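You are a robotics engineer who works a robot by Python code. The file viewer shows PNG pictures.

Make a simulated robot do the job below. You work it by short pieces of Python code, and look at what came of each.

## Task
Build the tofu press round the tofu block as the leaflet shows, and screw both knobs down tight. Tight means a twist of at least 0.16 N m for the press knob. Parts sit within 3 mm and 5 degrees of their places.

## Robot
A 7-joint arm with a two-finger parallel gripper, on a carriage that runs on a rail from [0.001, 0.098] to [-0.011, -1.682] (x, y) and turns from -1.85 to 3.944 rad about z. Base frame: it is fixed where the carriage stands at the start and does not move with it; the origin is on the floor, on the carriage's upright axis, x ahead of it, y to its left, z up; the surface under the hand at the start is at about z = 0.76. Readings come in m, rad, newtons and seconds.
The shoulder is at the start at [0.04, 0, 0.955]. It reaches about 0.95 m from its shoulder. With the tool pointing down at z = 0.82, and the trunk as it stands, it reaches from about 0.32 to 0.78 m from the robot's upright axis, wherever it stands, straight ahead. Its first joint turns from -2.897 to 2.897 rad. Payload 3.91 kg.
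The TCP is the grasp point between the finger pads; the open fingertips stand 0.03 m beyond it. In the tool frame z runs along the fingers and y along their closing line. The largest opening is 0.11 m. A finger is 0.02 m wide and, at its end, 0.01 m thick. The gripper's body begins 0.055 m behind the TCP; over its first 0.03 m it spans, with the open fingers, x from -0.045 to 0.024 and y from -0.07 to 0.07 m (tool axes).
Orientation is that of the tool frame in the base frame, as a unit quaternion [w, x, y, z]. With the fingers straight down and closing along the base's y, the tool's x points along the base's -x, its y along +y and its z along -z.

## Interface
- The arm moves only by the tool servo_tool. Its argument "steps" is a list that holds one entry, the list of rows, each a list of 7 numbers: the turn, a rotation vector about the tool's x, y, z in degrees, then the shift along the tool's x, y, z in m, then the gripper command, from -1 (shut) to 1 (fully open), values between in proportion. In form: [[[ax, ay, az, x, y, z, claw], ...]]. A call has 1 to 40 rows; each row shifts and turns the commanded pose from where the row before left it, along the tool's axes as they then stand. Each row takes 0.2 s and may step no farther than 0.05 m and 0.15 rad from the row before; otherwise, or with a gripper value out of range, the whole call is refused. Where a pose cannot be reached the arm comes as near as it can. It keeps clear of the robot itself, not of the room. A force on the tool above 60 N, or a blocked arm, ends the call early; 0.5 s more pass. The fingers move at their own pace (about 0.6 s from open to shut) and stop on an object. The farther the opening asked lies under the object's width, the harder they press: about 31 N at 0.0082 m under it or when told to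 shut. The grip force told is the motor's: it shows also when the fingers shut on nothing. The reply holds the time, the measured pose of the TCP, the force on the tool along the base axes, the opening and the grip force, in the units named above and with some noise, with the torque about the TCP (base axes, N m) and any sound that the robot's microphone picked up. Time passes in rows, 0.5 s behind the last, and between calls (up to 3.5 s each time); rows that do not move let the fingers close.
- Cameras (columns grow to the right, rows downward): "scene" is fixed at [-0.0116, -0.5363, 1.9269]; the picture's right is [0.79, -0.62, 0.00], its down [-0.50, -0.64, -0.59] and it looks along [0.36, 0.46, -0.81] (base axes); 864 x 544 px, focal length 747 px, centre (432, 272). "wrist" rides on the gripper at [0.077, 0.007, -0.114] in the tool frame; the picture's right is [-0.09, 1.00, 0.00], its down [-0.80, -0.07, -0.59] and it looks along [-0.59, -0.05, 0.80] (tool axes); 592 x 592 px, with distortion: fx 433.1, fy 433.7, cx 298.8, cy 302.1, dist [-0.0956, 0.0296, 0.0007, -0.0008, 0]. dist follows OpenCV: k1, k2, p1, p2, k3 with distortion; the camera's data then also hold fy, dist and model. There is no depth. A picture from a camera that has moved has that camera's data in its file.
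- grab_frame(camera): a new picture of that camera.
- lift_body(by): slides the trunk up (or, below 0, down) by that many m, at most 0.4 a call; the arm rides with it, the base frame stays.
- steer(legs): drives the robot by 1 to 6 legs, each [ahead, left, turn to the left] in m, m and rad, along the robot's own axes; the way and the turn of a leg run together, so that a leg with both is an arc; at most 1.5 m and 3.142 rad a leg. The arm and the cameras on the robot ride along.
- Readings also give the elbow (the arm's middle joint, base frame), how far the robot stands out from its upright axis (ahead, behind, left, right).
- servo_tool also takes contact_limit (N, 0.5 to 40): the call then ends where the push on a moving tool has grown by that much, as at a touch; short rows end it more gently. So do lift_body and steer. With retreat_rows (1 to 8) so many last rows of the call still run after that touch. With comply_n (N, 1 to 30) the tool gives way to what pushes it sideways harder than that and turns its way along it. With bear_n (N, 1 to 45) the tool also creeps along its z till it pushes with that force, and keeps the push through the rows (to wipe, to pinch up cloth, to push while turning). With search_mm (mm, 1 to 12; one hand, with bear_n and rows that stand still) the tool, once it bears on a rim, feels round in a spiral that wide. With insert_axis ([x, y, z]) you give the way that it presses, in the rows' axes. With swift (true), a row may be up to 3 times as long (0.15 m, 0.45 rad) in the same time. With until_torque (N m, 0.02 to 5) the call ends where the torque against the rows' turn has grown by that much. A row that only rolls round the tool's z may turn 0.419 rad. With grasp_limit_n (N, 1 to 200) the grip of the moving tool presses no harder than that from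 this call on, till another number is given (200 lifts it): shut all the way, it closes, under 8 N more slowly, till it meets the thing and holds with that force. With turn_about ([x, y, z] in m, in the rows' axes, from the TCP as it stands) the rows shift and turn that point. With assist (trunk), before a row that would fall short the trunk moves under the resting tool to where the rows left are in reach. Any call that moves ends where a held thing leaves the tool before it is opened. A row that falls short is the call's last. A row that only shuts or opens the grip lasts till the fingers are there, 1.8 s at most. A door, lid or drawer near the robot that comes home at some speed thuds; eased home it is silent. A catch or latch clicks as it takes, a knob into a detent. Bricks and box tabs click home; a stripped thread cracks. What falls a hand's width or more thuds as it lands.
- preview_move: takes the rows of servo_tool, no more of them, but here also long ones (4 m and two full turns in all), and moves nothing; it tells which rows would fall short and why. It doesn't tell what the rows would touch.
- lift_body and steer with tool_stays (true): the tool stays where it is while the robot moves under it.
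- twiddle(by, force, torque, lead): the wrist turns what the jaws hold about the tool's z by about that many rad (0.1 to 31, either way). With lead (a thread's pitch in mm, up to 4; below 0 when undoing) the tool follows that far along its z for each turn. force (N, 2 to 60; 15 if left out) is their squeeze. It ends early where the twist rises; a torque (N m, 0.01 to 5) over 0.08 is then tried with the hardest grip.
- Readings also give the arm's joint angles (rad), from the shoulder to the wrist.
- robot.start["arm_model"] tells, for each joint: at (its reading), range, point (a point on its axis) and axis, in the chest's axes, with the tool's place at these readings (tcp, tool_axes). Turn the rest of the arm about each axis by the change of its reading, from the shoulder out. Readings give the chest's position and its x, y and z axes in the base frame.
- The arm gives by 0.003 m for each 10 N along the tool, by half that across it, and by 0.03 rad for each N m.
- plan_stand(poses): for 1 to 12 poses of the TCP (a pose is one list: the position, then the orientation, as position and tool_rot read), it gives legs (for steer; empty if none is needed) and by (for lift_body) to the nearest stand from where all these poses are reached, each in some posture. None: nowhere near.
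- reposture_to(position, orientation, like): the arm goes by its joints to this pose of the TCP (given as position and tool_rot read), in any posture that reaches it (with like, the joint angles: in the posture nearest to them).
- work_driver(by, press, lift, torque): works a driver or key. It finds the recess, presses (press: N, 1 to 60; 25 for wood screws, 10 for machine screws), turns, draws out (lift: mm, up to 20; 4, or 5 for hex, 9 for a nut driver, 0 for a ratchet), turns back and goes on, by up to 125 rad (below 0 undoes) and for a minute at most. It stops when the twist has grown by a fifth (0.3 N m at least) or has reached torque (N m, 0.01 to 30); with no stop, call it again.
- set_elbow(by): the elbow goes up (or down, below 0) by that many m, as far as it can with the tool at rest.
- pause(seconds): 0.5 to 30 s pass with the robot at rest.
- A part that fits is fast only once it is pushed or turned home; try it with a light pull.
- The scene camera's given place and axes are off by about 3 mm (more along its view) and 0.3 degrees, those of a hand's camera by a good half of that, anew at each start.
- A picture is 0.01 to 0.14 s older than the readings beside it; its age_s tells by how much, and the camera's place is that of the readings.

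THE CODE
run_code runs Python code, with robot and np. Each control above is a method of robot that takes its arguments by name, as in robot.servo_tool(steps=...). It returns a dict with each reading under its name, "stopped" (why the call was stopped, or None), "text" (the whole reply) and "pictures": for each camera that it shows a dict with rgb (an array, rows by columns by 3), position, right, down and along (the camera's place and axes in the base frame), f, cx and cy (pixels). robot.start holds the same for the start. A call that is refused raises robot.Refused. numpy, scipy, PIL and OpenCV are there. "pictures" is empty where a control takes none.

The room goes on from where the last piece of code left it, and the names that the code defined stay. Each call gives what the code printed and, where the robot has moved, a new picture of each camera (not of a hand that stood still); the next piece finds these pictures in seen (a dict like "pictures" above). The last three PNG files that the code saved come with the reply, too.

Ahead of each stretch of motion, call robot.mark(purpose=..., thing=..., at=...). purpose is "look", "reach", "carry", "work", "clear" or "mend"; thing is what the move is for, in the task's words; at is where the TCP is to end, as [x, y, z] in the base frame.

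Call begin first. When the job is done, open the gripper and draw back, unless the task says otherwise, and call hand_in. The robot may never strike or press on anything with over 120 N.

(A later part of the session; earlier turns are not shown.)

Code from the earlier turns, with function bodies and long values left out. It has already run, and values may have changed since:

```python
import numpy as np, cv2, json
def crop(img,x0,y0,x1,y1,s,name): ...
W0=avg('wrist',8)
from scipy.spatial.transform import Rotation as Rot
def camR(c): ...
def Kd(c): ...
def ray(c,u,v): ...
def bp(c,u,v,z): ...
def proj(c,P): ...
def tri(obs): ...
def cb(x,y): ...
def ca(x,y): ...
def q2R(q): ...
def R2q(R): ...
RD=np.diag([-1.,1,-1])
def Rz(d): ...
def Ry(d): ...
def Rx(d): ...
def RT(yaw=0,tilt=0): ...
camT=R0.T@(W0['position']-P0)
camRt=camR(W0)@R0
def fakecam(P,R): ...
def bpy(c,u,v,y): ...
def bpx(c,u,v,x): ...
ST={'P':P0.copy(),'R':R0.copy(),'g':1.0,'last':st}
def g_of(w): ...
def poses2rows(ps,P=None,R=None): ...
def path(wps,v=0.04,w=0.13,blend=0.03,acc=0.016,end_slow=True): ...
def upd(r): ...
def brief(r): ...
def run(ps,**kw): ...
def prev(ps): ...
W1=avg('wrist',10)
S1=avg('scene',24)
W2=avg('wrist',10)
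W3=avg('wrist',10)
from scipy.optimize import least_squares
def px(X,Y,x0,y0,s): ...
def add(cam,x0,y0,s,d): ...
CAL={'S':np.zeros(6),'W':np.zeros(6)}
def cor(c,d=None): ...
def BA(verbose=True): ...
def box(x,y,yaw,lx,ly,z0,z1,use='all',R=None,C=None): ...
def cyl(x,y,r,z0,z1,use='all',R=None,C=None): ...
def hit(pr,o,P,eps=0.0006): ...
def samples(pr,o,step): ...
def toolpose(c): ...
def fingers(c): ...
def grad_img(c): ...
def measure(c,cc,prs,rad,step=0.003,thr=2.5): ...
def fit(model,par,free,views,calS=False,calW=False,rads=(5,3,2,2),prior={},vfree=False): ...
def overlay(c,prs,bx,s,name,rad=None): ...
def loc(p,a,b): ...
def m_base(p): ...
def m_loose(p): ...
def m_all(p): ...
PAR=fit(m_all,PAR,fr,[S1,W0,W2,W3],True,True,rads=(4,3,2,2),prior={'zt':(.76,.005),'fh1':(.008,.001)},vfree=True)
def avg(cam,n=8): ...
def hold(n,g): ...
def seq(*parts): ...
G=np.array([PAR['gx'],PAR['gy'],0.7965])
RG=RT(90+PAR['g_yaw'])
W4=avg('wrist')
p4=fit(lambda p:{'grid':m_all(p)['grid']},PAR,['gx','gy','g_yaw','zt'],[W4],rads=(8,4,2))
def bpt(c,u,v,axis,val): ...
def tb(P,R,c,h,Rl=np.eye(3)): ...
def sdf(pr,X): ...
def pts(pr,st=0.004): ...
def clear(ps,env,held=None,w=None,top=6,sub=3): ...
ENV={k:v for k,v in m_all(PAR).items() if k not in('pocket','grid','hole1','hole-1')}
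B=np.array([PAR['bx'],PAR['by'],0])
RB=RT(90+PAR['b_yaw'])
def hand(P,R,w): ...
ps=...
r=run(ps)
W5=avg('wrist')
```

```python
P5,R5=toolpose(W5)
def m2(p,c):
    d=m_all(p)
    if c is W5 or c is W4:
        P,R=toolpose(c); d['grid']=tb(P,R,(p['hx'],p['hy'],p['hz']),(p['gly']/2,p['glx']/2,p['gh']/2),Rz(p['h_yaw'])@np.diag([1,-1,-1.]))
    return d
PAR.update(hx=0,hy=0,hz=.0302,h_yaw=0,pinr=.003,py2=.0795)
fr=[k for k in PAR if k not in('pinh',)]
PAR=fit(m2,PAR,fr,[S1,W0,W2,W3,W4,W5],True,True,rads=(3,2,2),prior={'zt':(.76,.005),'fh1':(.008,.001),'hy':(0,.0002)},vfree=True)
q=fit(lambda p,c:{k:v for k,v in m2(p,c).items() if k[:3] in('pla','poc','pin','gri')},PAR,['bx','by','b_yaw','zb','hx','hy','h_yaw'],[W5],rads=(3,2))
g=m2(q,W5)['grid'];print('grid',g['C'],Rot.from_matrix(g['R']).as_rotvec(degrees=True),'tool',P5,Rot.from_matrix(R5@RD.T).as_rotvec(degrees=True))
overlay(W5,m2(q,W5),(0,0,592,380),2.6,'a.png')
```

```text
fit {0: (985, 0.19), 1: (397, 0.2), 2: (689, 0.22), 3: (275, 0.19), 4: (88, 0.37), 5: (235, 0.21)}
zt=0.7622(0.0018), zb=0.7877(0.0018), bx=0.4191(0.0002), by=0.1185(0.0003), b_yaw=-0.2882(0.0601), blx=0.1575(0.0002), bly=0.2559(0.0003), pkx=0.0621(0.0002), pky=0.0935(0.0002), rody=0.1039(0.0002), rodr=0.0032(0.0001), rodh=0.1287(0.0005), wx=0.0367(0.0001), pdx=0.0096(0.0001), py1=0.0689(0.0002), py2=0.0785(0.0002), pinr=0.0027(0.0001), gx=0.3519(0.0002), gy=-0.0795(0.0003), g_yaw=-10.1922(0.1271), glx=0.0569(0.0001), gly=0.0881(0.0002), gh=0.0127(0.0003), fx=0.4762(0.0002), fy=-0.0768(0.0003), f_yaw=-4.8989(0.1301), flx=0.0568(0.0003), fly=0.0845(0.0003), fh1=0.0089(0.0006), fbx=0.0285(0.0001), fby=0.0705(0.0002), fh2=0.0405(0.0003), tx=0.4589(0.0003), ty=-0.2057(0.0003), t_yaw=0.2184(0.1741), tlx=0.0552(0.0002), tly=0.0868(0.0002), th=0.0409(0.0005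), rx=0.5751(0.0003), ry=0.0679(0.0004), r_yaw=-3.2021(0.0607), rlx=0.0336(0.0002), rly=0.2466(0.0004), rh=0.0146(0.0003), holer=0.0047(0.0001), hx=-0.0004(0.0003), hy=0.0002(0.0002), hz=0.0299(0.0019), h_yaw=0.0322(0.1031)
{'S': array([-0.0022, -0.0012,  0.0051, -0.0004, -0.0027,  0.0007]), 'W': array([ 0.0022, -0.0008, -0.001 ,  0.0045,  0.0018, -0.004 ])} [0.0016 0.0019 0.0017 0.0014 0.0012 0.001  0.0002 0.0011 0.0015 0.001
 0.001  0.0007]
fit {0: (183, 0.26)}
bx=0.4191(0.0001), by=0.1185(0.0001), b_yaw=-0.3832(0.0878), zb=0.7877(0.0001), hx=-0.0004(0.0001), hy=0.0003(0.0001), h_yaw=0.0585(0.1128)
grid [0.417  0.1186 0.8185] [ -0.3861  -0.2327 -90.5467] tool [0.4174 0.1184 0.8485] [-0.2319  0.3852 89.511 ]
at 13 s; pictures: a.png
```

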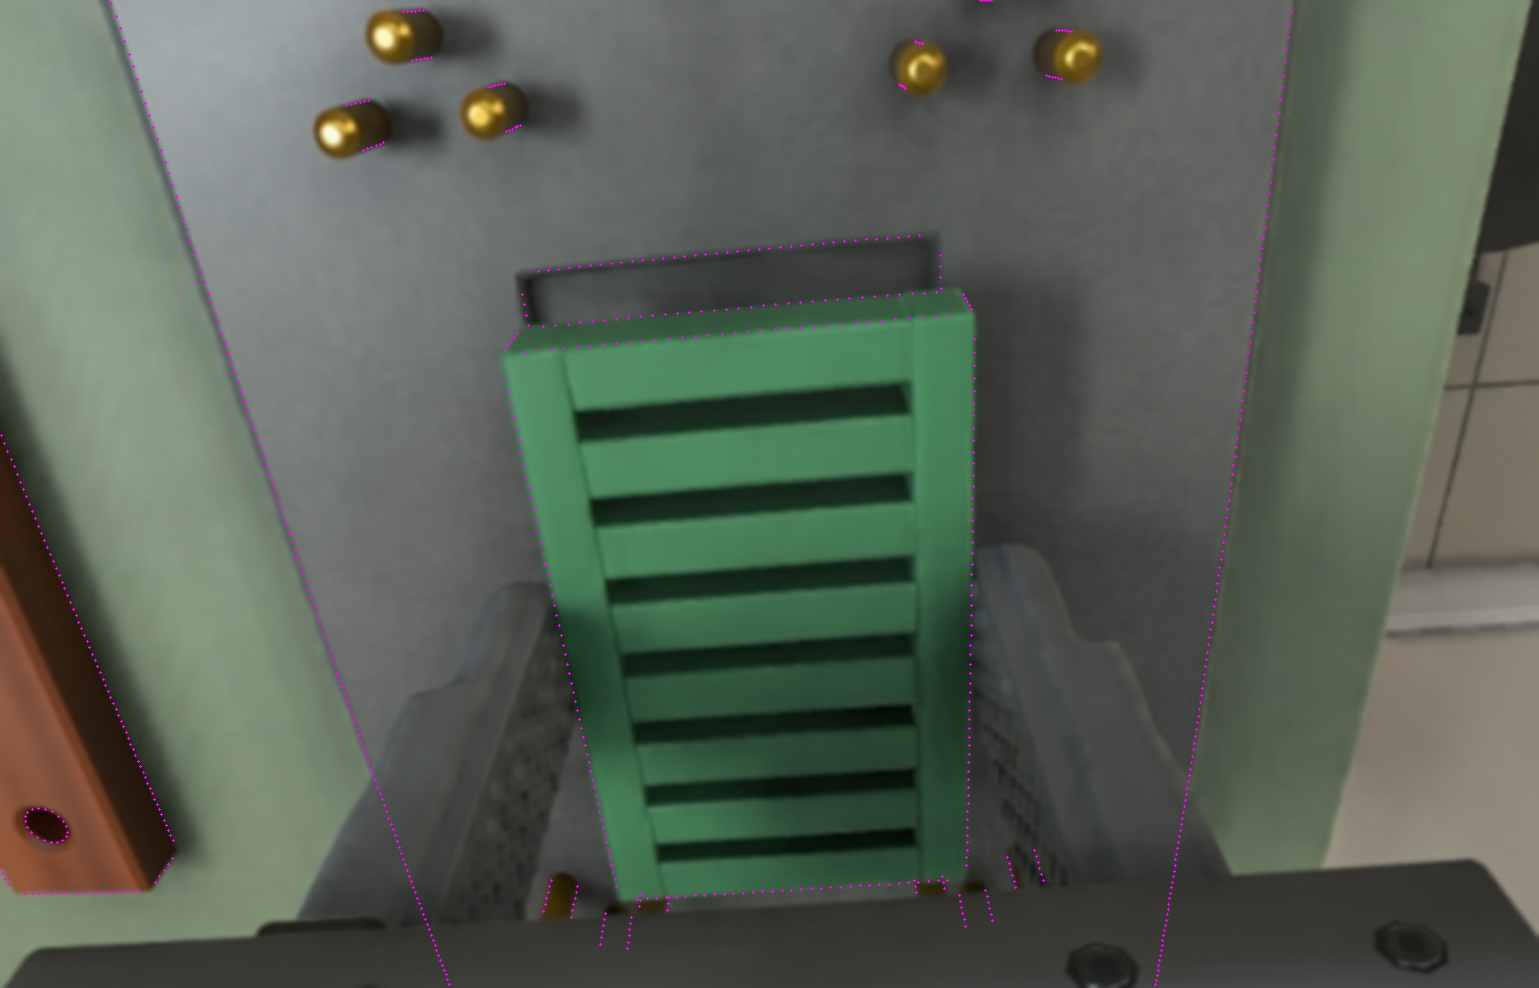

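```python
camT=np.array([.0767,.0067,-.1143])
T=np.array([.4203,.1188,0])
ps=path([(T+[0,0,.832],RB,-1,.012),(T+[0,0,.815],RB,-1,.003)],blend=.005)
print(len(ps))
r=run(ps,contact_limit=5)
W6=avg('wrist');P,R=toolpose(W6);print(P,Rot.from_matrix(R@RD.T).as_rotvec(degrees=True))
overlay(W6,m_base(PAR),(0,0,592,380),2.6,'a.png')
```

```text
8
t 15.0 pos [0.4207, 0.1183, 0.8252] rot [-0.13  0.13 89.35] F [0.6, 0.7, 0.4] T [0.02, -0.02, 0.01] w 0.0573 gf 30.6 stop stopped in row 6: the force on the tool changed by as much as was asked; the commanded pose now lies on the row's line, as far along as the tool got
    joint angles: [-0.182, 0.337, 0.138, 2.19, -0.086, 0.62, -1.182]
    joints allow a turn about the tool's z of: [5.236, -2.793]
    stopped in row 6: the force on the tool changed by as much as was asked; the commanded pose now lies on the row's line, as far along as the tool got
[0.4196 0.1186 0.8248] [-0.1536  0.2602 89.5264]
at 15 s; pictures: scene, wrist, a.png
```

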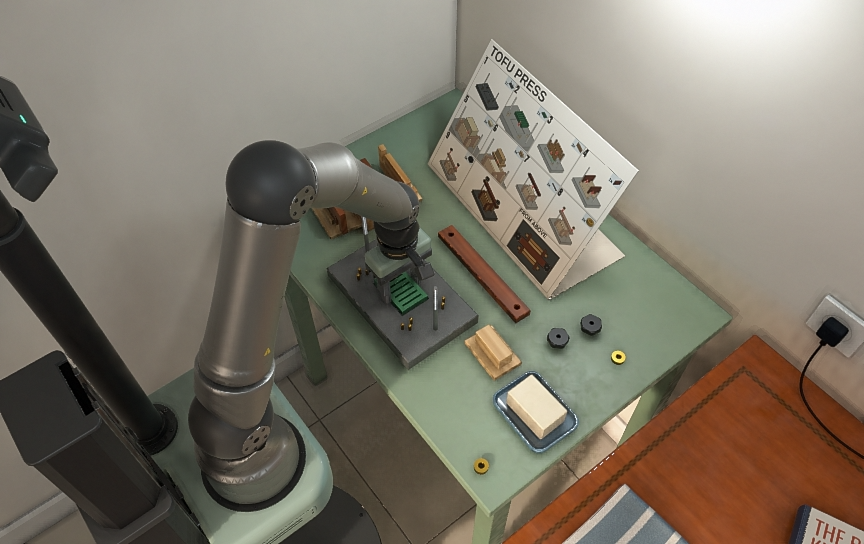

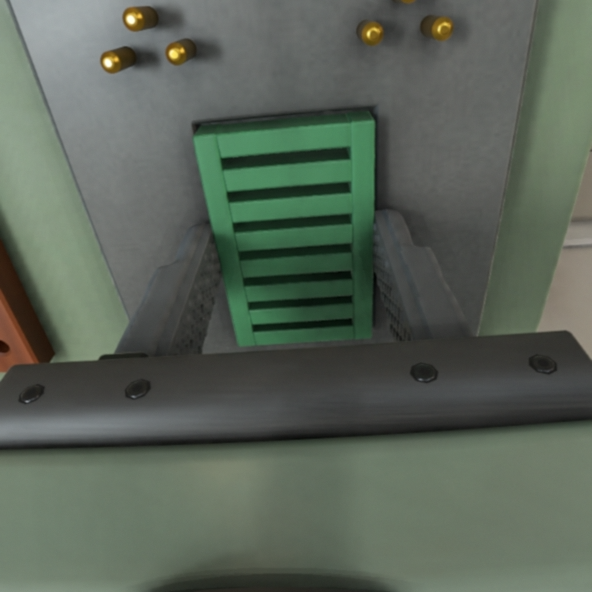

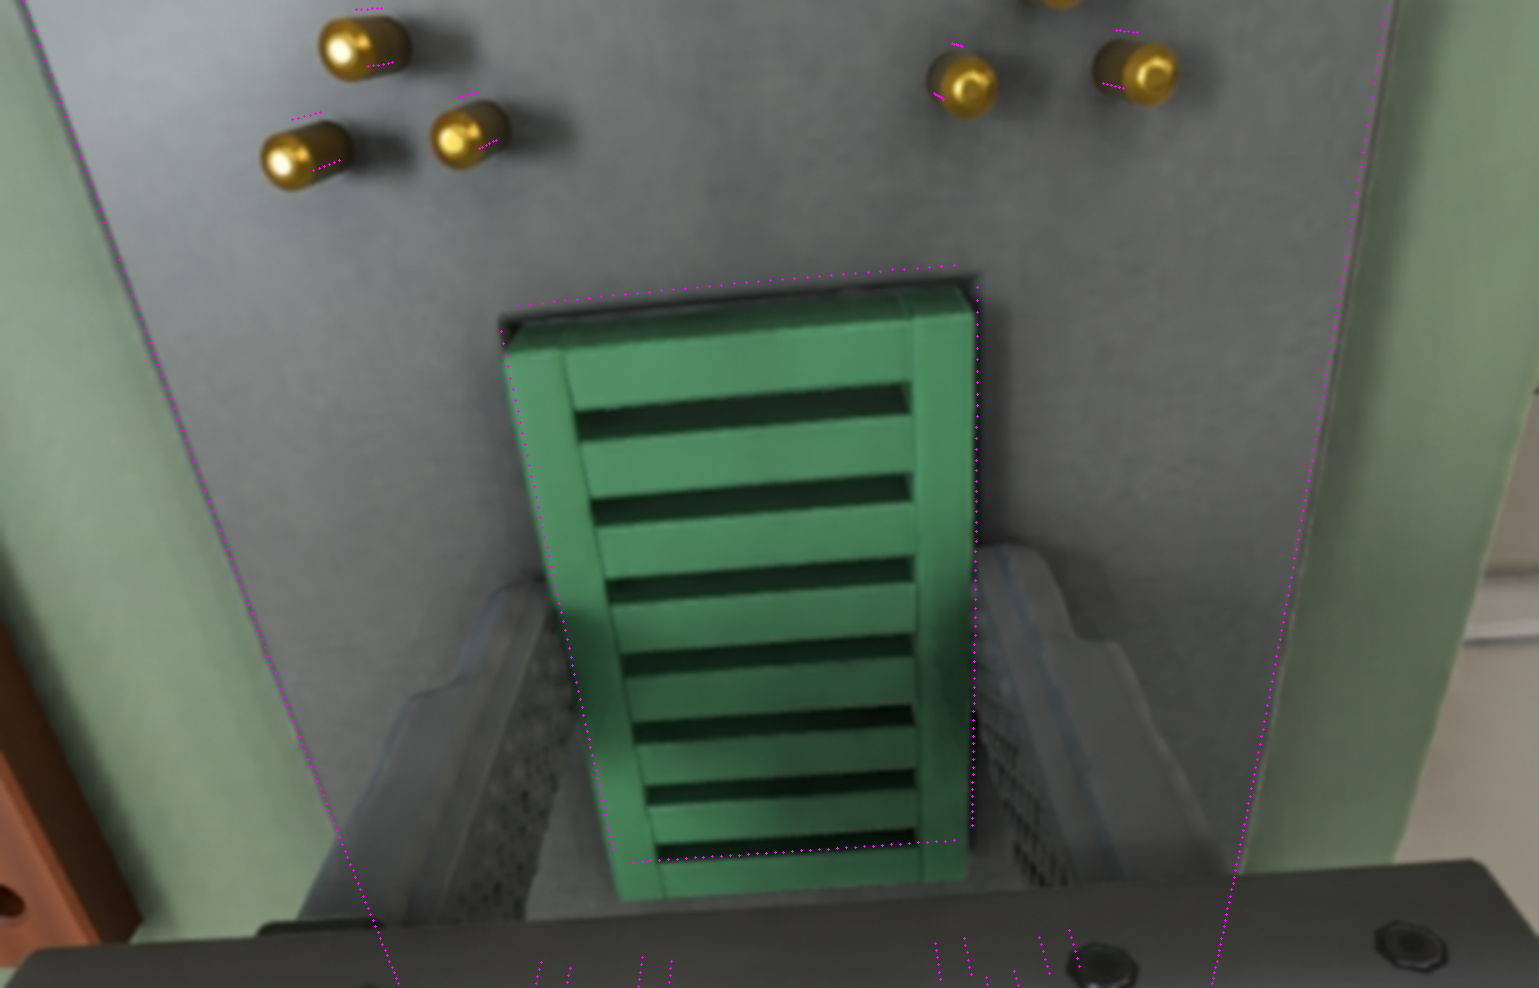

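```python
print([p[0][2].round(4) for p in ps])
HELD={id(W4),id(W5),id(W6)}
def m2(p,c):
    d=m_all(p)
    if id(c) in HELD:
        P,R=toolpose(c); d['grid']=tb(P,R,(p['hx'],p['hy'],p['hz']),(p['gly']/2,p['glx']/2,p['gh']/2),Rz(p['h_yaw'])@np.diag([1,-1,-1.]))
    return d
q=fit(lambda p,c:{k:v for k,v in m2(p,c).items() if k[:3] in('pla','poc','pin','gri')},PAR,['bx','by','b_yaw','zb','hx','hy','hz','h_yaw'],[W6],rads=(7,4,3,2))
g=m2(q,W6)['grid'];print('grid',g['C'],'bottom',g['C'][2]-PAR['gh']/2)
overlay(W6,m2(q,W6),(170,0,450,200),5.5,'a.png')
crop(W6['rgb'],180,90,400,170,7,'b.png');crop(W5['rgb'],180,70,400,150,7,'c.png')
```

```text
[np.float64(0.8407), np.float64(0.832), np.float64(0.8291), np.float64(0.8263), np.float64(0.8235), np.float64(0.8207), np.float64(0.8178), np.float64(0.815)]
fit {0: (202, 0.41)}
bx=0.4192(0.0001), by=0.1197(0.0001), b_yaw=-0.7626(0.0852), zb=0.7884(0.0001), hx=-0.0000(0.0001), hy=0.0006(0.0001), hz=0.0296(0.0003), h_yaw=0.0368(0.1000)
grid [0.419  0.1185 0.7952] bottom 0.7888788755481403
at 15 s; pictures: a.png, b.png, c.png
```

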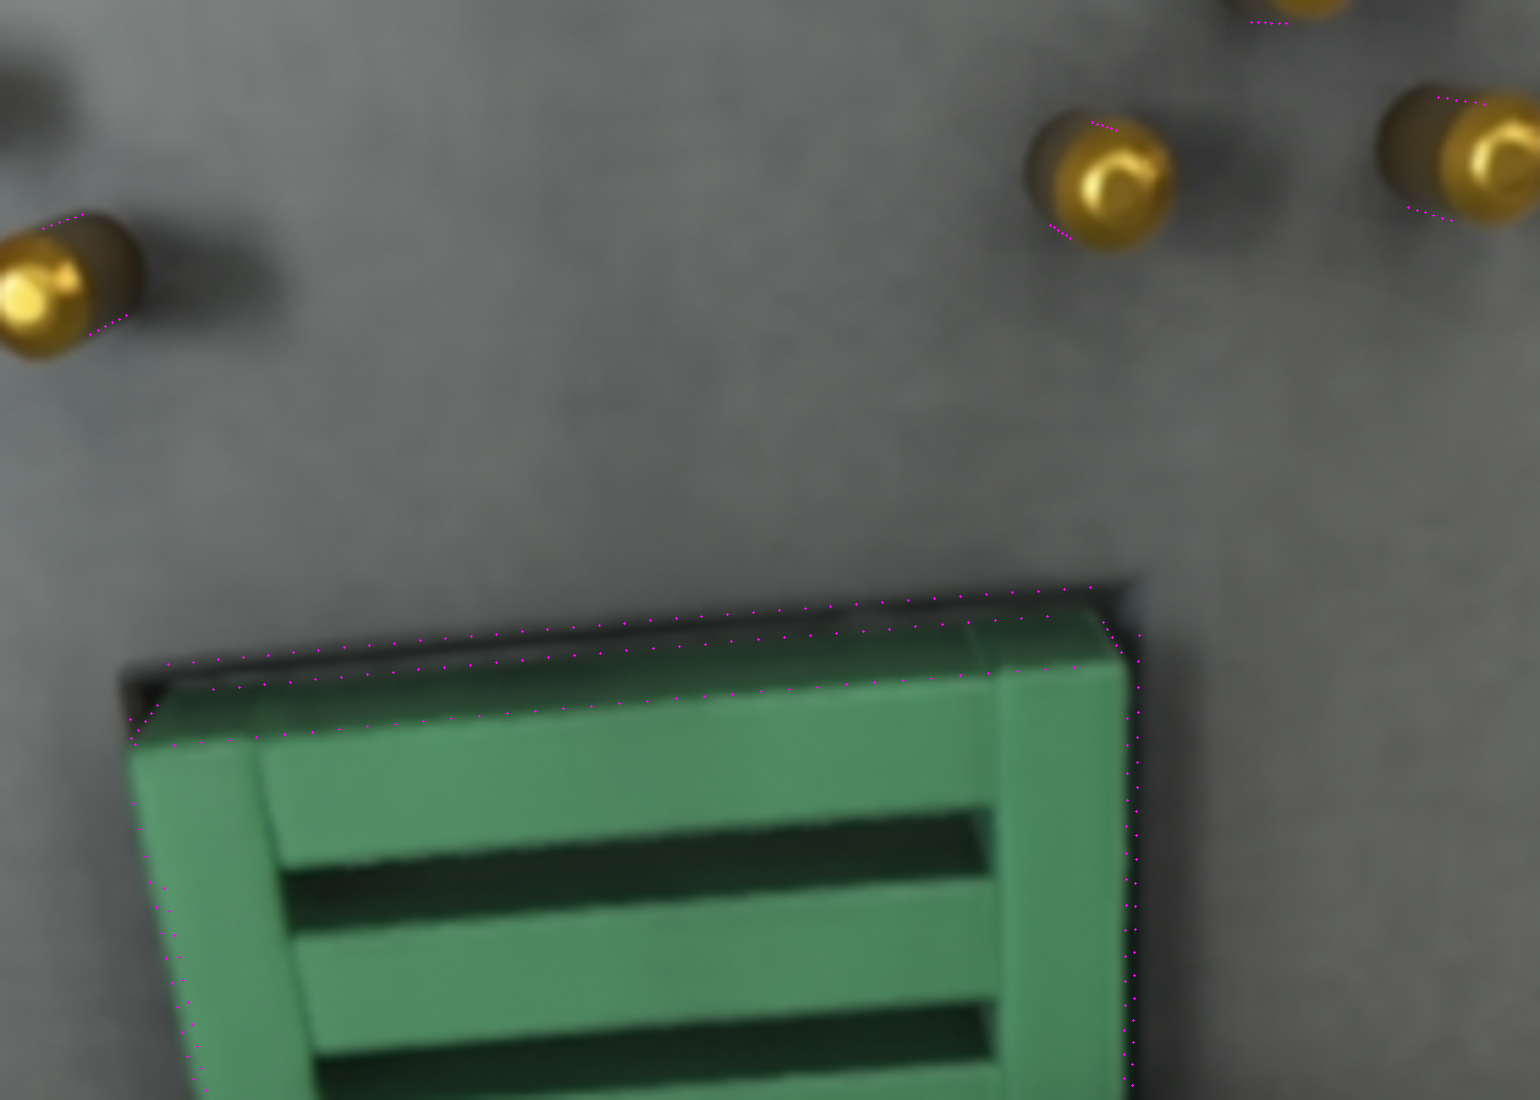

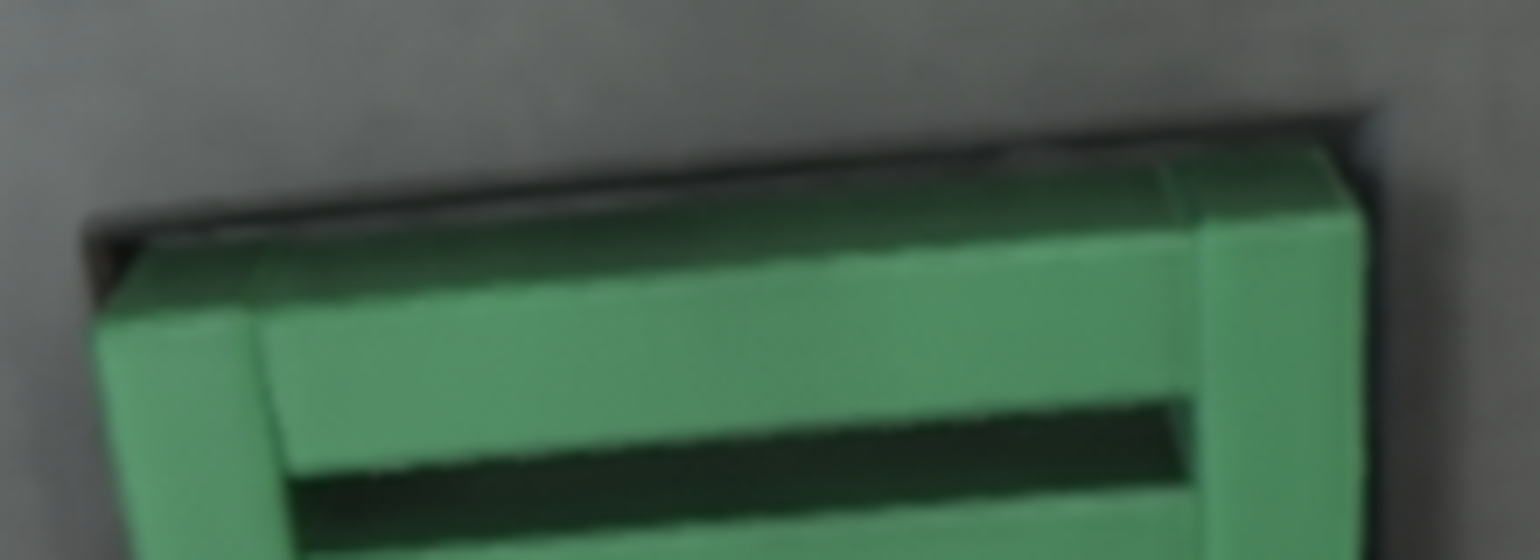

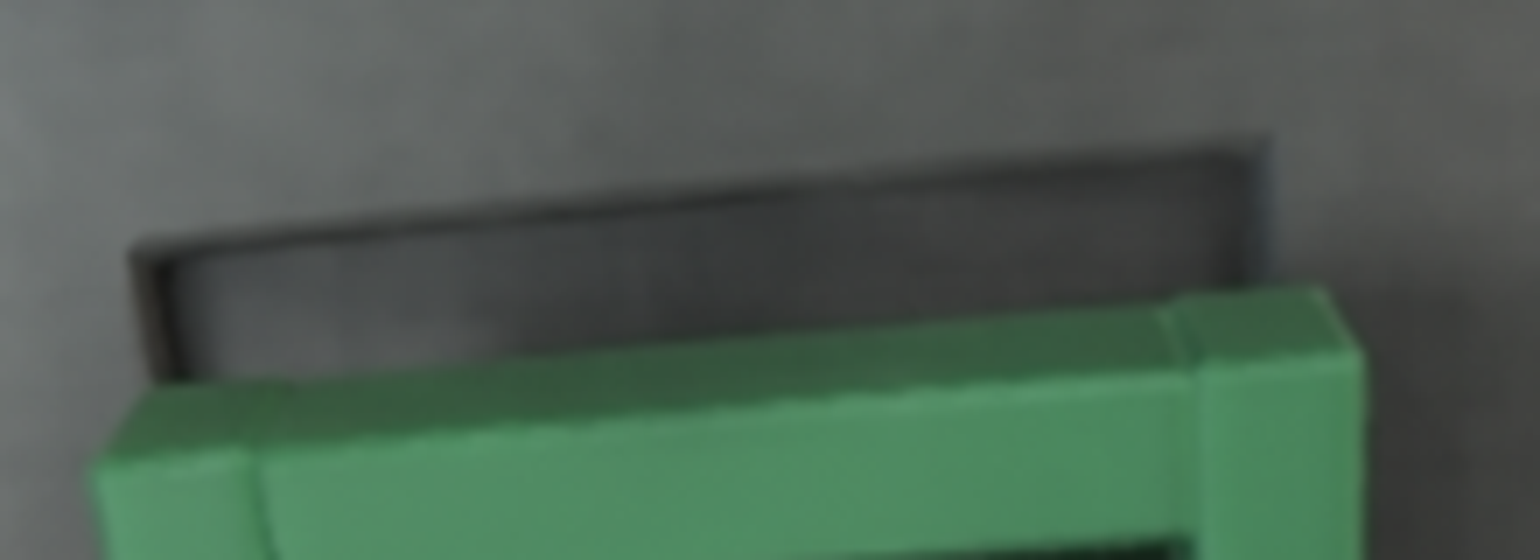

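```python
def run(ps,**kw):
    assert len(ps)<=40,len(ps)
    rows=poses2rows(ps); P0_,R0_=ST['P'].copy(),ST['R'].copy(); r=robot.servo_tool(steps=[rows],**kw); upd(r); ST['g']=ps[-1][2]
    if r['stopped'] and 'on the row' in r['stopped']:
        import re; k=int(re.search(r'row (\d+)',r['stopped']).group(1)); L=[(P0_,R0_)]+[p[:2] for p in ps]; best=None
        for i in range(max(0,k-3),min(k,len(ps))):
            a,b=L[i][0],L[i+1][0];d=b-a;t=np.clip((ST['Pm']-a)@d/(d@d+1e-12),0,1);e=np.linalg.norm(a+t*d-ST['Pm'])
            if best is None or e<best[0]: best=(e,a+t*d,L[i+1][1])
        ST['P'],ST['R']=best[1].copy(),best[2].copy(); ST['g']=ps[k-1][2]
    elif r['stopped'] or kw.get('comply_n') or kw.get('search_mm'): ST['P'],ST['R']=ST['Pm'].copy(),ST['Rm'].copy()
    elif kw.get('bear_n'): ST['P'],ST['R']=np.r_[ps[-1][0][:2],ST['Pm'][2]],ps[-1][1].copy()
    else: ST['P'],ST['R']=ps[-1][0].copy(),ps[-1][1].copy()
    brief(r); return r
ST['P']=np.array([.4203,.1188,.8248]);ST['R']=RB.copy()
T=np.array([.4203,.1201,0])
ps=[(T+[0,0,z],RB,-1) for z in (.8246,.8228,.821,.8192,.8174,.8156)]
r=run(ps,contact_limit=7)
W7=avg('wrist');HELD.add(id(W7));P,R=toolpose(W7);print(P,Rot.from_matrix(R@RD.T).as_rotvec(degrees=True))
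q=fit(lambda p,c:{k:v for k,v in m2(p,c).items() if k[:3] in('pla','pin','gri')},PAR,['bx','by','b_yaw','zb','hx','hy','hz','h_yaw'],[W7],rads=(7,4,3,2))
g=m2(q,W7)['grid'];print('grid',g['C'],'bottom',g['C'][2]-PAR['gh']/2)
crop(W7['rgb'],180,90,400,170,7,'b.png')
```

```text
t 16.3 pos [0.4211, 0.1197, 0.8243] rot [-0.13  0.13 89.51] F [0.2, 0.1, 0.9] T [0.03, 0.02, 0.0] w 0.0573 gf 31.0 stop stopped in row 4: the force on the tool changed by as much as was asked; the commanded pose now lies on the row's line, as far along as the tool got
    joint angles: [-0.183, 0.337, 0.14, 2.19, -0.086, 0.62, -1.178]
    joints allow a turn about the tool's z of: [5.236, -2.793]
    stopped in row 4: the force on the tool changed by as much as was asked; the commanded pose now lies on the row's line, as far along as the tool got
[0.4201 0.1187 0.8254] [-0.1421  0.2449 89.5891]
fit {0: (158, 0.22)}
bx=0.4193(0.0001), by=0.1187(0.0001), b_yaw=-0.2164(0.0843), zb=0.7886(0.0001), hx=-0.0001(0.0001), hy=0.0006(0.0001), hz=0.0297(0.0003), h_yaw=0.0506(0.0987)
grid [0.4195 0.1186 0.7957] bottom 0.78934392706647
at 16 s; pictures: scene, wrist, b.png
```

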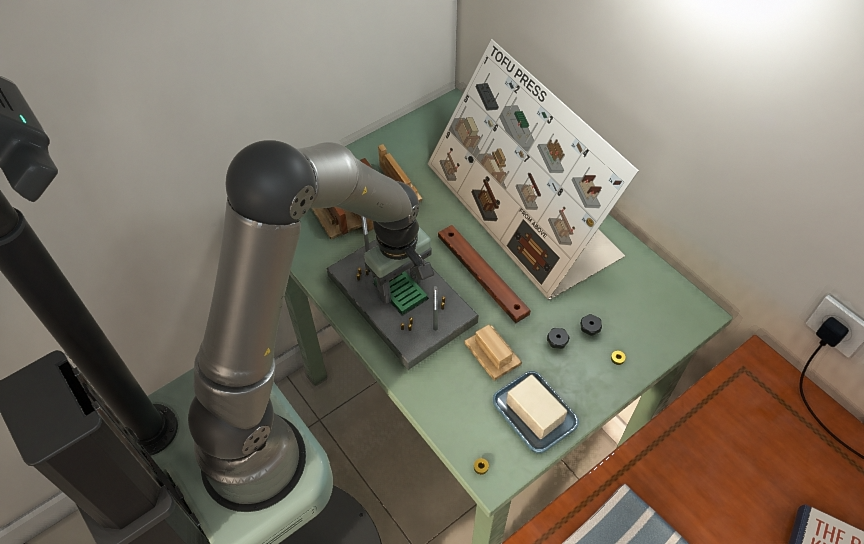

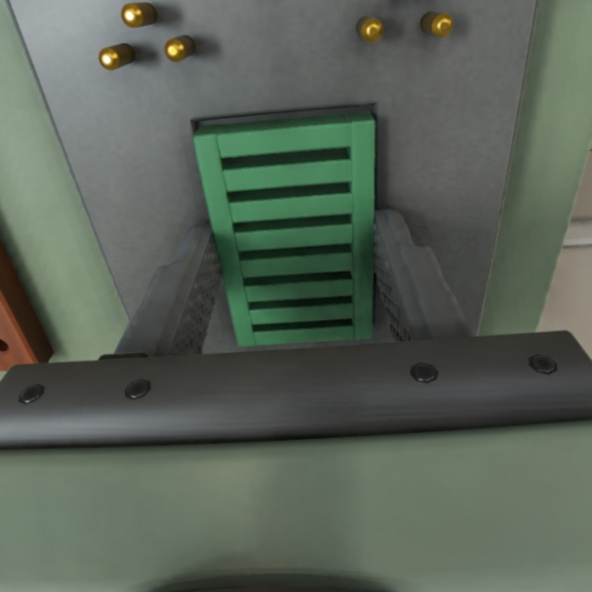

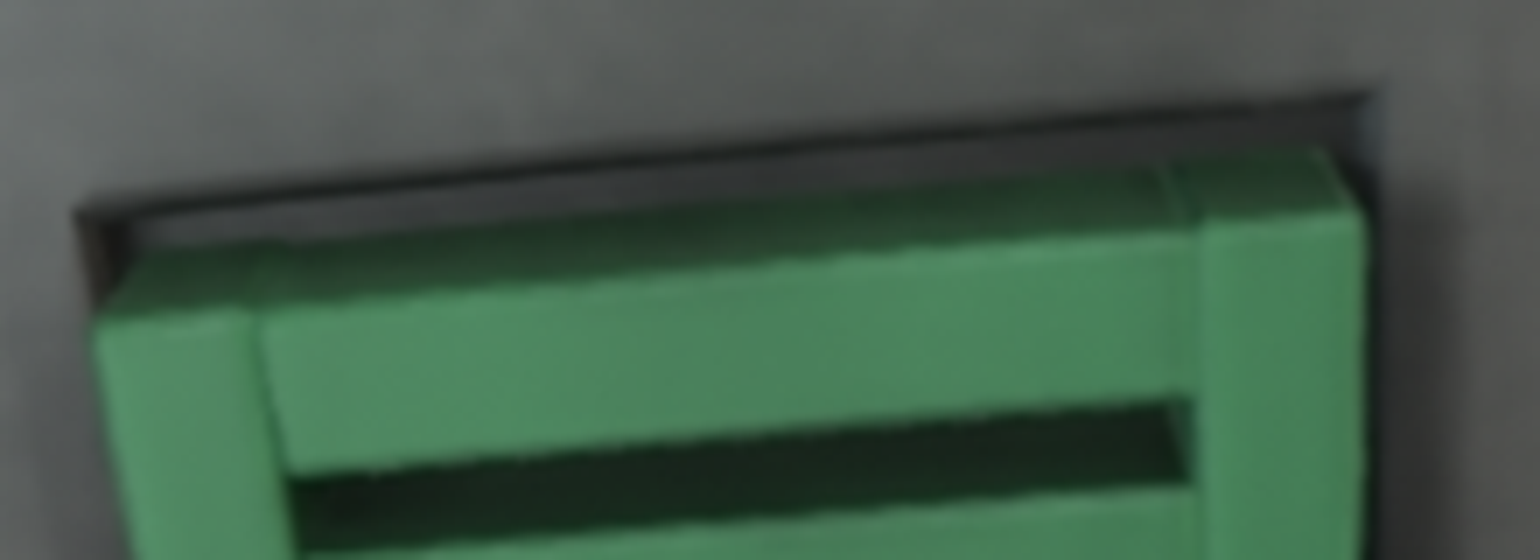

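```python
S2=avg('scene',12)
crop(S2['rgb'],350,210,470,340,9,'a.png')
d=m_base(PAR);d.update(hand(ST['P'],ST['R'],.057))
overlay(S2,d,(350,210,470,340),9,'b.png')
```

```text
at 16 s; pictures: a.png, b.png
```

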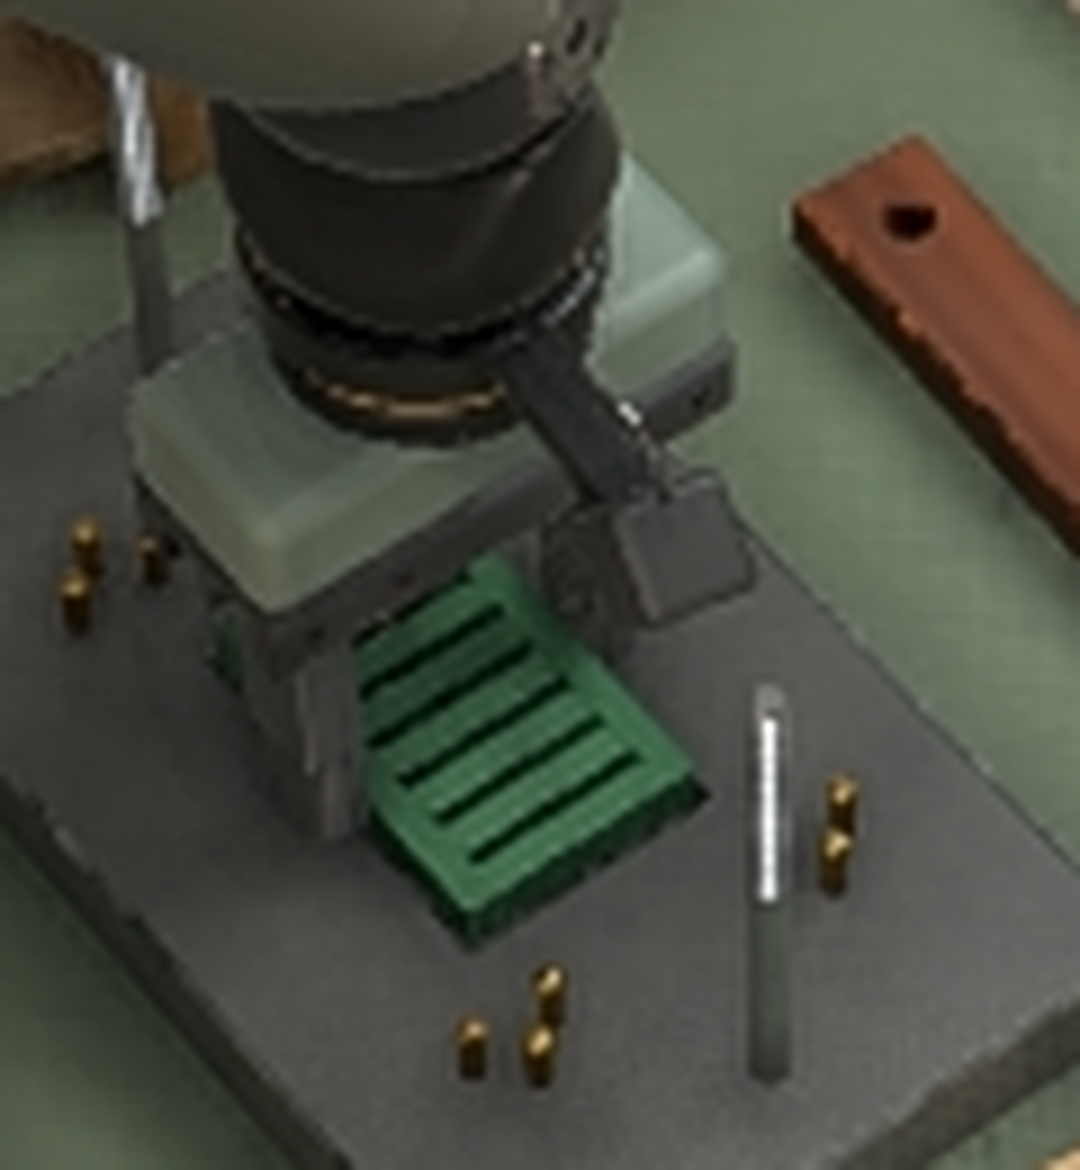

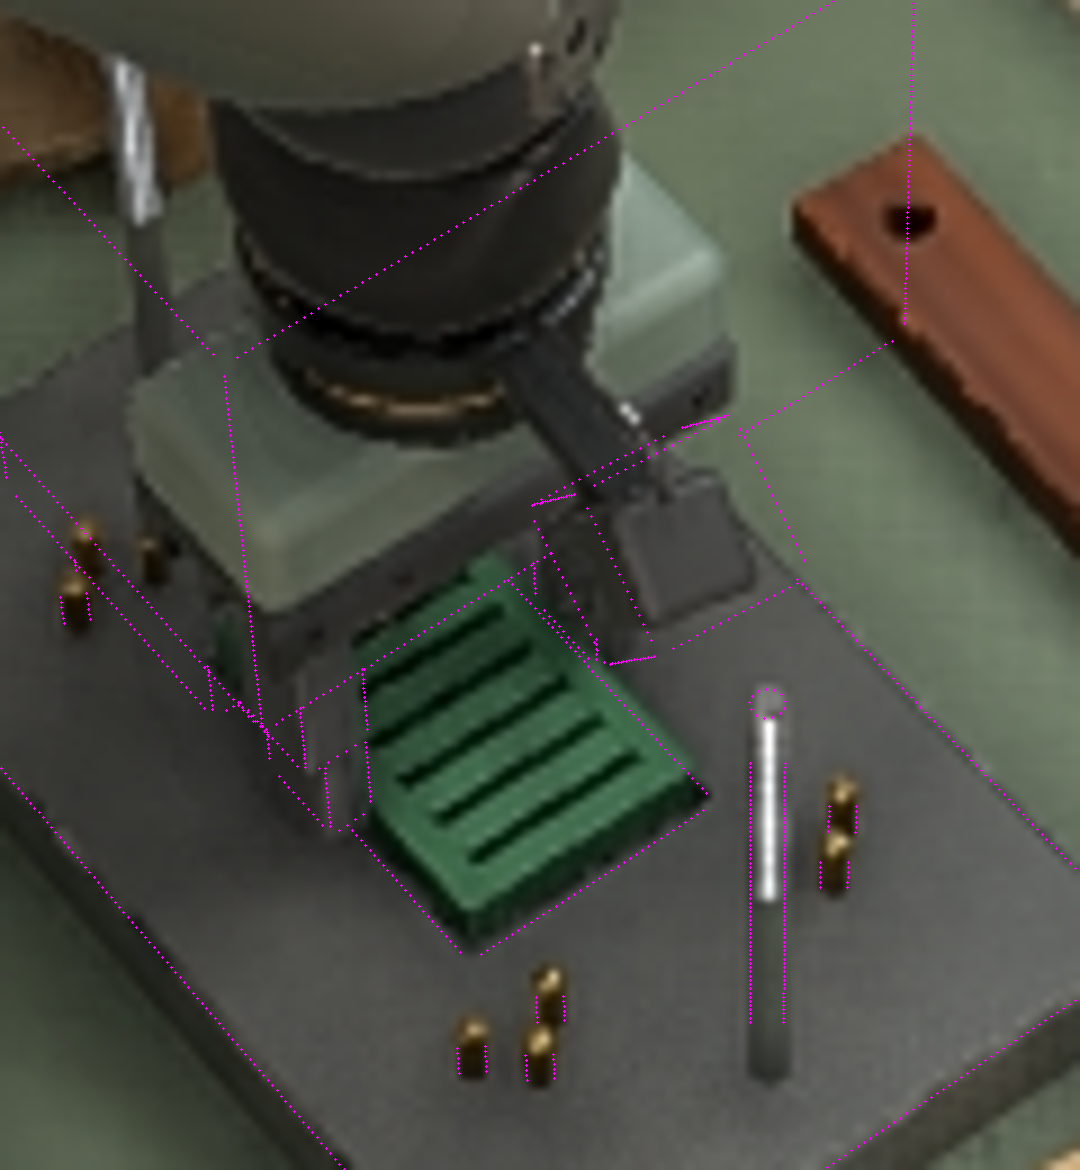

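```python
robot.mark(purpose='work',thing='green drain grid',at=[.4203,.1201,.822])
r=run(hold(5,-1),bear_n=10)
W8=avg('wrist');HELD.add(id(W8));P,R=toolpose(W8);print(P,Rot.from_matrix(R@RD.T).as_rotvec(degrees=True))
crop(W8['rgb'],80,0,480,170,4,'a.png');crop(W7['rgb'],80,0,480,170,4,'b.png')
```

```text
t 17.5 pos [0.4212, 0.1197, 0.8241] rot [ 0.    0.   89.51] F [-0.7, -1.4, 8.2] T [0.1, 0.05, 0.02] w 0.0573 gf 30.9 stop None
    mean force: [-0.3, -0.98, 8.51]
    joint angles: [-0.18, 0.339, 0.141, 2.19, -0.084, 0.618, -1.182]
    joints allow a turn about the tool's z of: [5.236, -2.793]
[0.4202 0.1187 0.8252] [-0.0577  0.1653 89.6129]
at 18 s; pictures: scene, wrist, a.png, b.png
```

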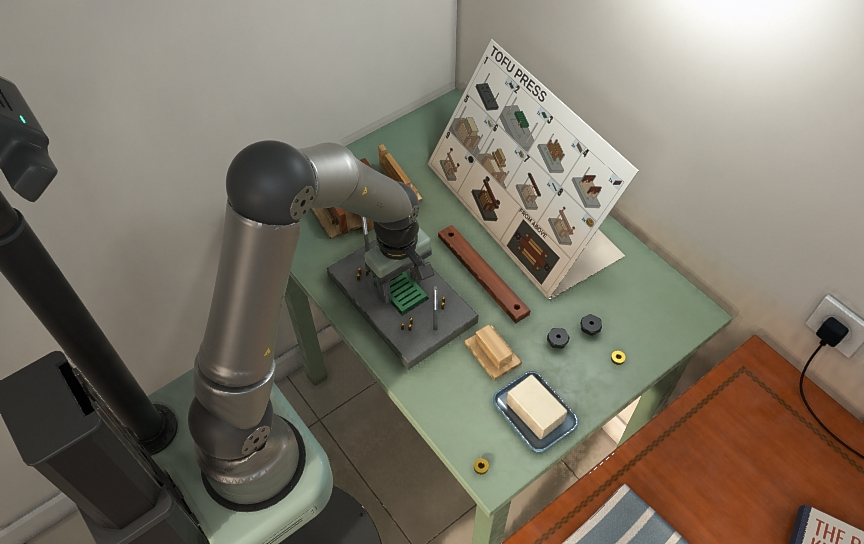

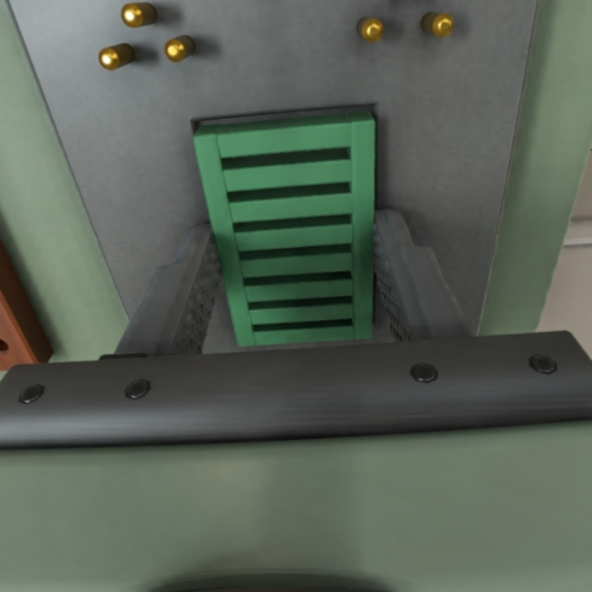

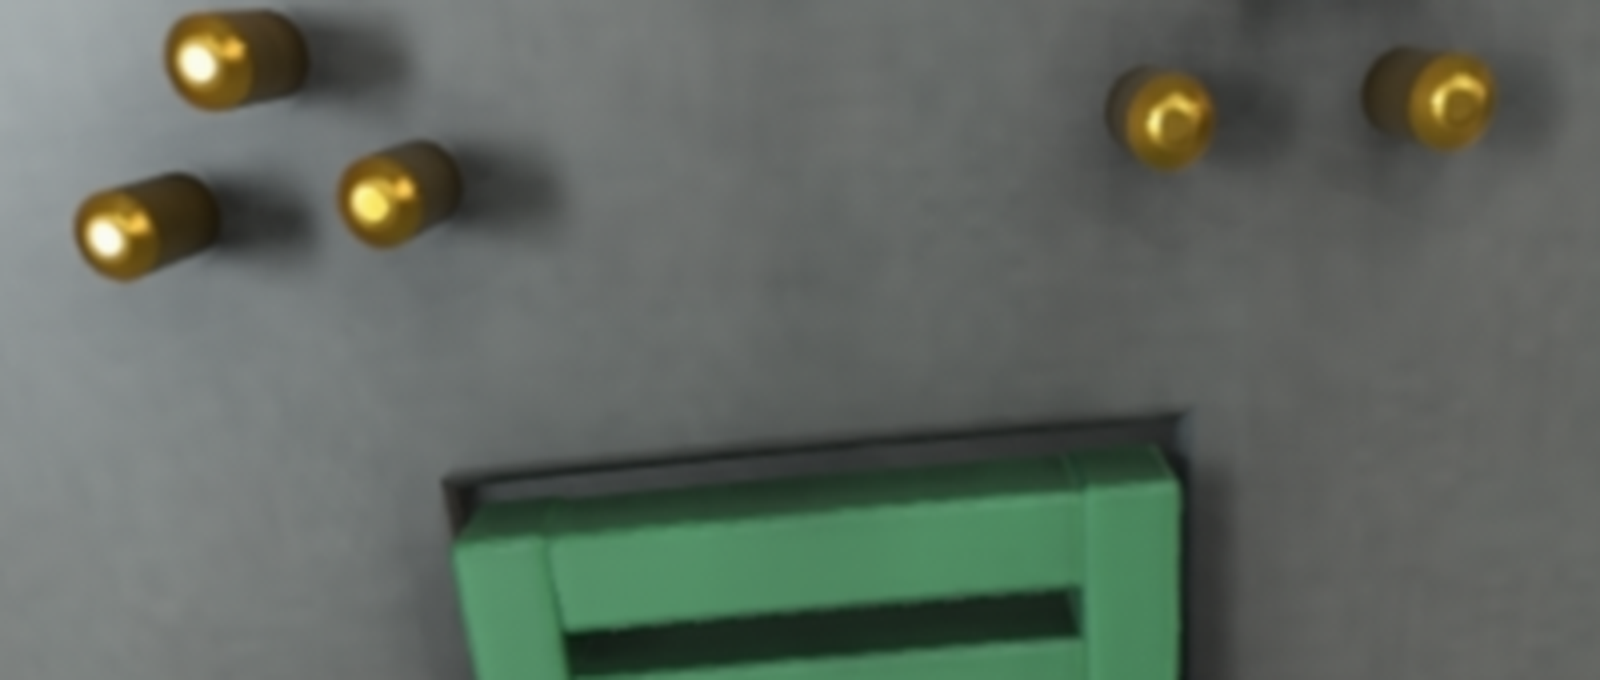

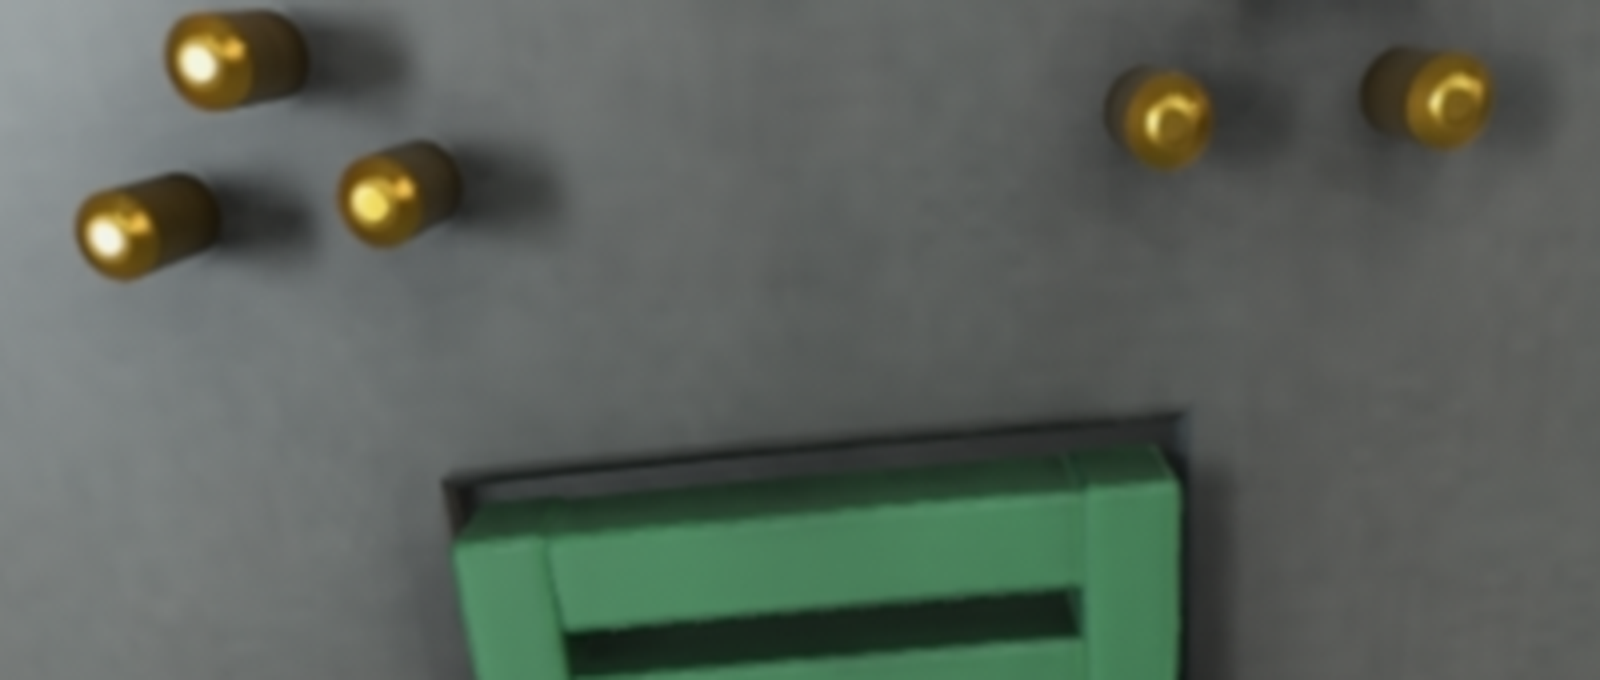

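```python
import re as _re, inspect
src_fit_sig=[.0006,.0006,.0006,.0008,.0008,.0008]
def fit(model,par,free,views,calS=False,calW=False,rads=(5,3,2,2),prior={},vfree=False,quiet=False):
    free=list(free);par=dict(par);nv=len(views)
    sc=np.array([0.5 if 'yaw' in k or k.endswith('_a') else .001 for k in free]+[.001]*(12+(6*nv if vfree else 0)))
    x=np.r_[[par[k] for k in free],CAL['S'],CAL['W'],np.zeros(6*nv if vfree else 0)];nf=len(free);x00=x.copy()
    two=len(inspect.signature(model).parameters)>1
    def unpack(x):
        p=dict(par);p.update(zip(free,x[:nf]));cS=x[nf:nf+6] if calS else CAL['S'];cW=x[nf+6:nf+12] if calW else CAL['W'];vs=[]
        for i,c in enumerate(views):
            if 'dist' in c and vfree:
                d=x[nf+12+6*i:nf+18+6*i];P,R=toolpose(c);c=dict(c);dR=Rot.from_rotvec(d[3:]).as_matrix();M=camR(c)@dR.T
                c['position']=P+d[:3]+dR@(c['position']-P);c['right'],c['down'],c['along']=M
            vs.append(c)
        return p,[cor(c,cW if 'dist' in c else cS) for c in vs],vs
    for c in views: grad_img(c)
    for rad in rads:
        p,cs,vs=unpack(x);ms=[measure(c,cc,model(p,c) if two else model(p),rad) for c,cc in zip(vs,cs)]
        def res(x,det=False):
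            p,cs,vs=unpack(x);prs=None if two else model(p);r=[];D={}
            for i,(cc,m) in enumerate(zip(cs,ms)):
                if not m: continue
                if two: prs=model(p,vs[i])
                P=np.vstack([prs[n]['C']+(m[n][0]*prs[n]['h'])@prs[n]['R'].T for n in m])
                e=((proj(cc,P)-np.vstack([m[n][1] for n in m]))*np.vstack([m[n][2] for n in m])).sum(1); D[i]=(len(e),round(float(np.median(np.abs(e))),2))
                e=e/(0.5 if 'dist' in cc else 0.3); r.append(np.sign(e)*np.sqrt(np.log1p(e*e))*0.6)
            r.append(x[nf:nf+6]/[.003,.003,.005,.005,.005,.005]);r.append(x[nf+6:nf+12]/[.0017,.0017,.0025,.003,.003,.003])
            if vfree: r.append((x[nf+12:].reshape(-1,6)/src_fit_sig).ravel())
            r.append(np.array([(p[k]-m)/s for k,(m,s) in prior.items()]));r.append((x[:nf]-x00[:nf])/sc[:nf]/30)
            return D if det else np.concatenate(r)
        s=least_squares(res,x,x_scale=sc,max_nfev=12);x=s.x
    p,cs,vs=unpack(x);sd=np.sqrt(np.diag(np.linalg.pinv(s.jac.T@s.jac)))
    if calS: CAL['S']=x[nf:nf+6].copy()
    if calW: CAL['W']=x[nf+6:nf+12].copy()
    print('fit',res(x,True));print(', '.join('%s=%.4f(%.4f)'%(k,p[k],sd[i]) for i,k in enumerate(free)))
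    if calS or calW: print(CAL,sd[nf:nf+12])
    if vfree and not quiet: print((x[nf+12:].reshape(-1,6)*1000).round(1))
    fit.views=vs;return p
def m_pins(p,c):
    d={k:v for k,v in m_base(p).items() if k[:3] in('pin','poc','rod')}
    for k in list(d):
        if k[:3]=='pin':
            e=dict(d[k]);e['use']='ends';e['ghost']=1;d['e'+k]=e
    if c['w' if 'w' in c else 'cx']<.06:
        P,R=toolpose(c); d['grid']=tb(P,R,(p['hx'],p['hy'],p['hz']),(p['gly']/2,p['glx']/2,p['gh']/2));d['grid']['use']='none'
    return d
q=fit(m_pins,PAR,['bx','by','b_yaw','zb','wx','pdx','py1','py2','pinr','pkx','pky','rody','rodh','rodr'],[S1,W2,W5,W6,W8],calS=True,rads=(5,3,2,2),vfree=True)
overlay(fit.views[4],m_pins(q,fit.views[4]),(80,0,480,170),4,'a.png');overlay(fit.views[1],m_pins(q,fit.views[1]),(230,80,450,330),5,'b.png')
crop(W3['rgb'],250,270,400,360,8,'c.png')
```

```text
fit {0: (289, 0.3), 1: (263, 0.33), 2: (85, 0.18), 3: (100, 0.26), 4: (95, 0.2)}
bx=0.4192(0.0003), by=0.1188(0.0004), b_yaw=-0.2998(0.0397), zb=0.7898(0.0008), wx=0.0370(0.0001), pdx=0.0097(0.0001), py1=0.0688(0.0002), py2=0.0785(0.0003), pinr=0.0028(0.0000), pkx=0.0608(0.0003), pky=0.0938(0.0004), rody=0.1038(0.0004), rodh=0.1266(0.0007), rodr=0.0032(0.0001)
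{'S': array([ 0.0007, -0.0004, -0.0022,  0.0001, -0.0047,  0.0015]), 'W': array([ 0.0022, -0.0008, -0.001 ,  0.0045,  0.0018, -0.004 ])} [0.0021 0.0024 0.0039 0.0018 0.0016 0.0016 0.0017 0.0017 0.0025 0.003
 0.003  0.003 ]
[[ 0.   0.  -0.   0.  -0.   0. ]
 [ 0.2  0.3 -0.1  0.2 -0.1 -0.7]
 [-0.   0.4  0.2 -0.   0.   0. ]
 [ 0.2 -0.7  0.2 -0.  -0.   0.5]
 [-0.4  0.1 -0.3  0.1  0.   0.1]]
at 18 s; pictures: a.png, b.png, c.png
```

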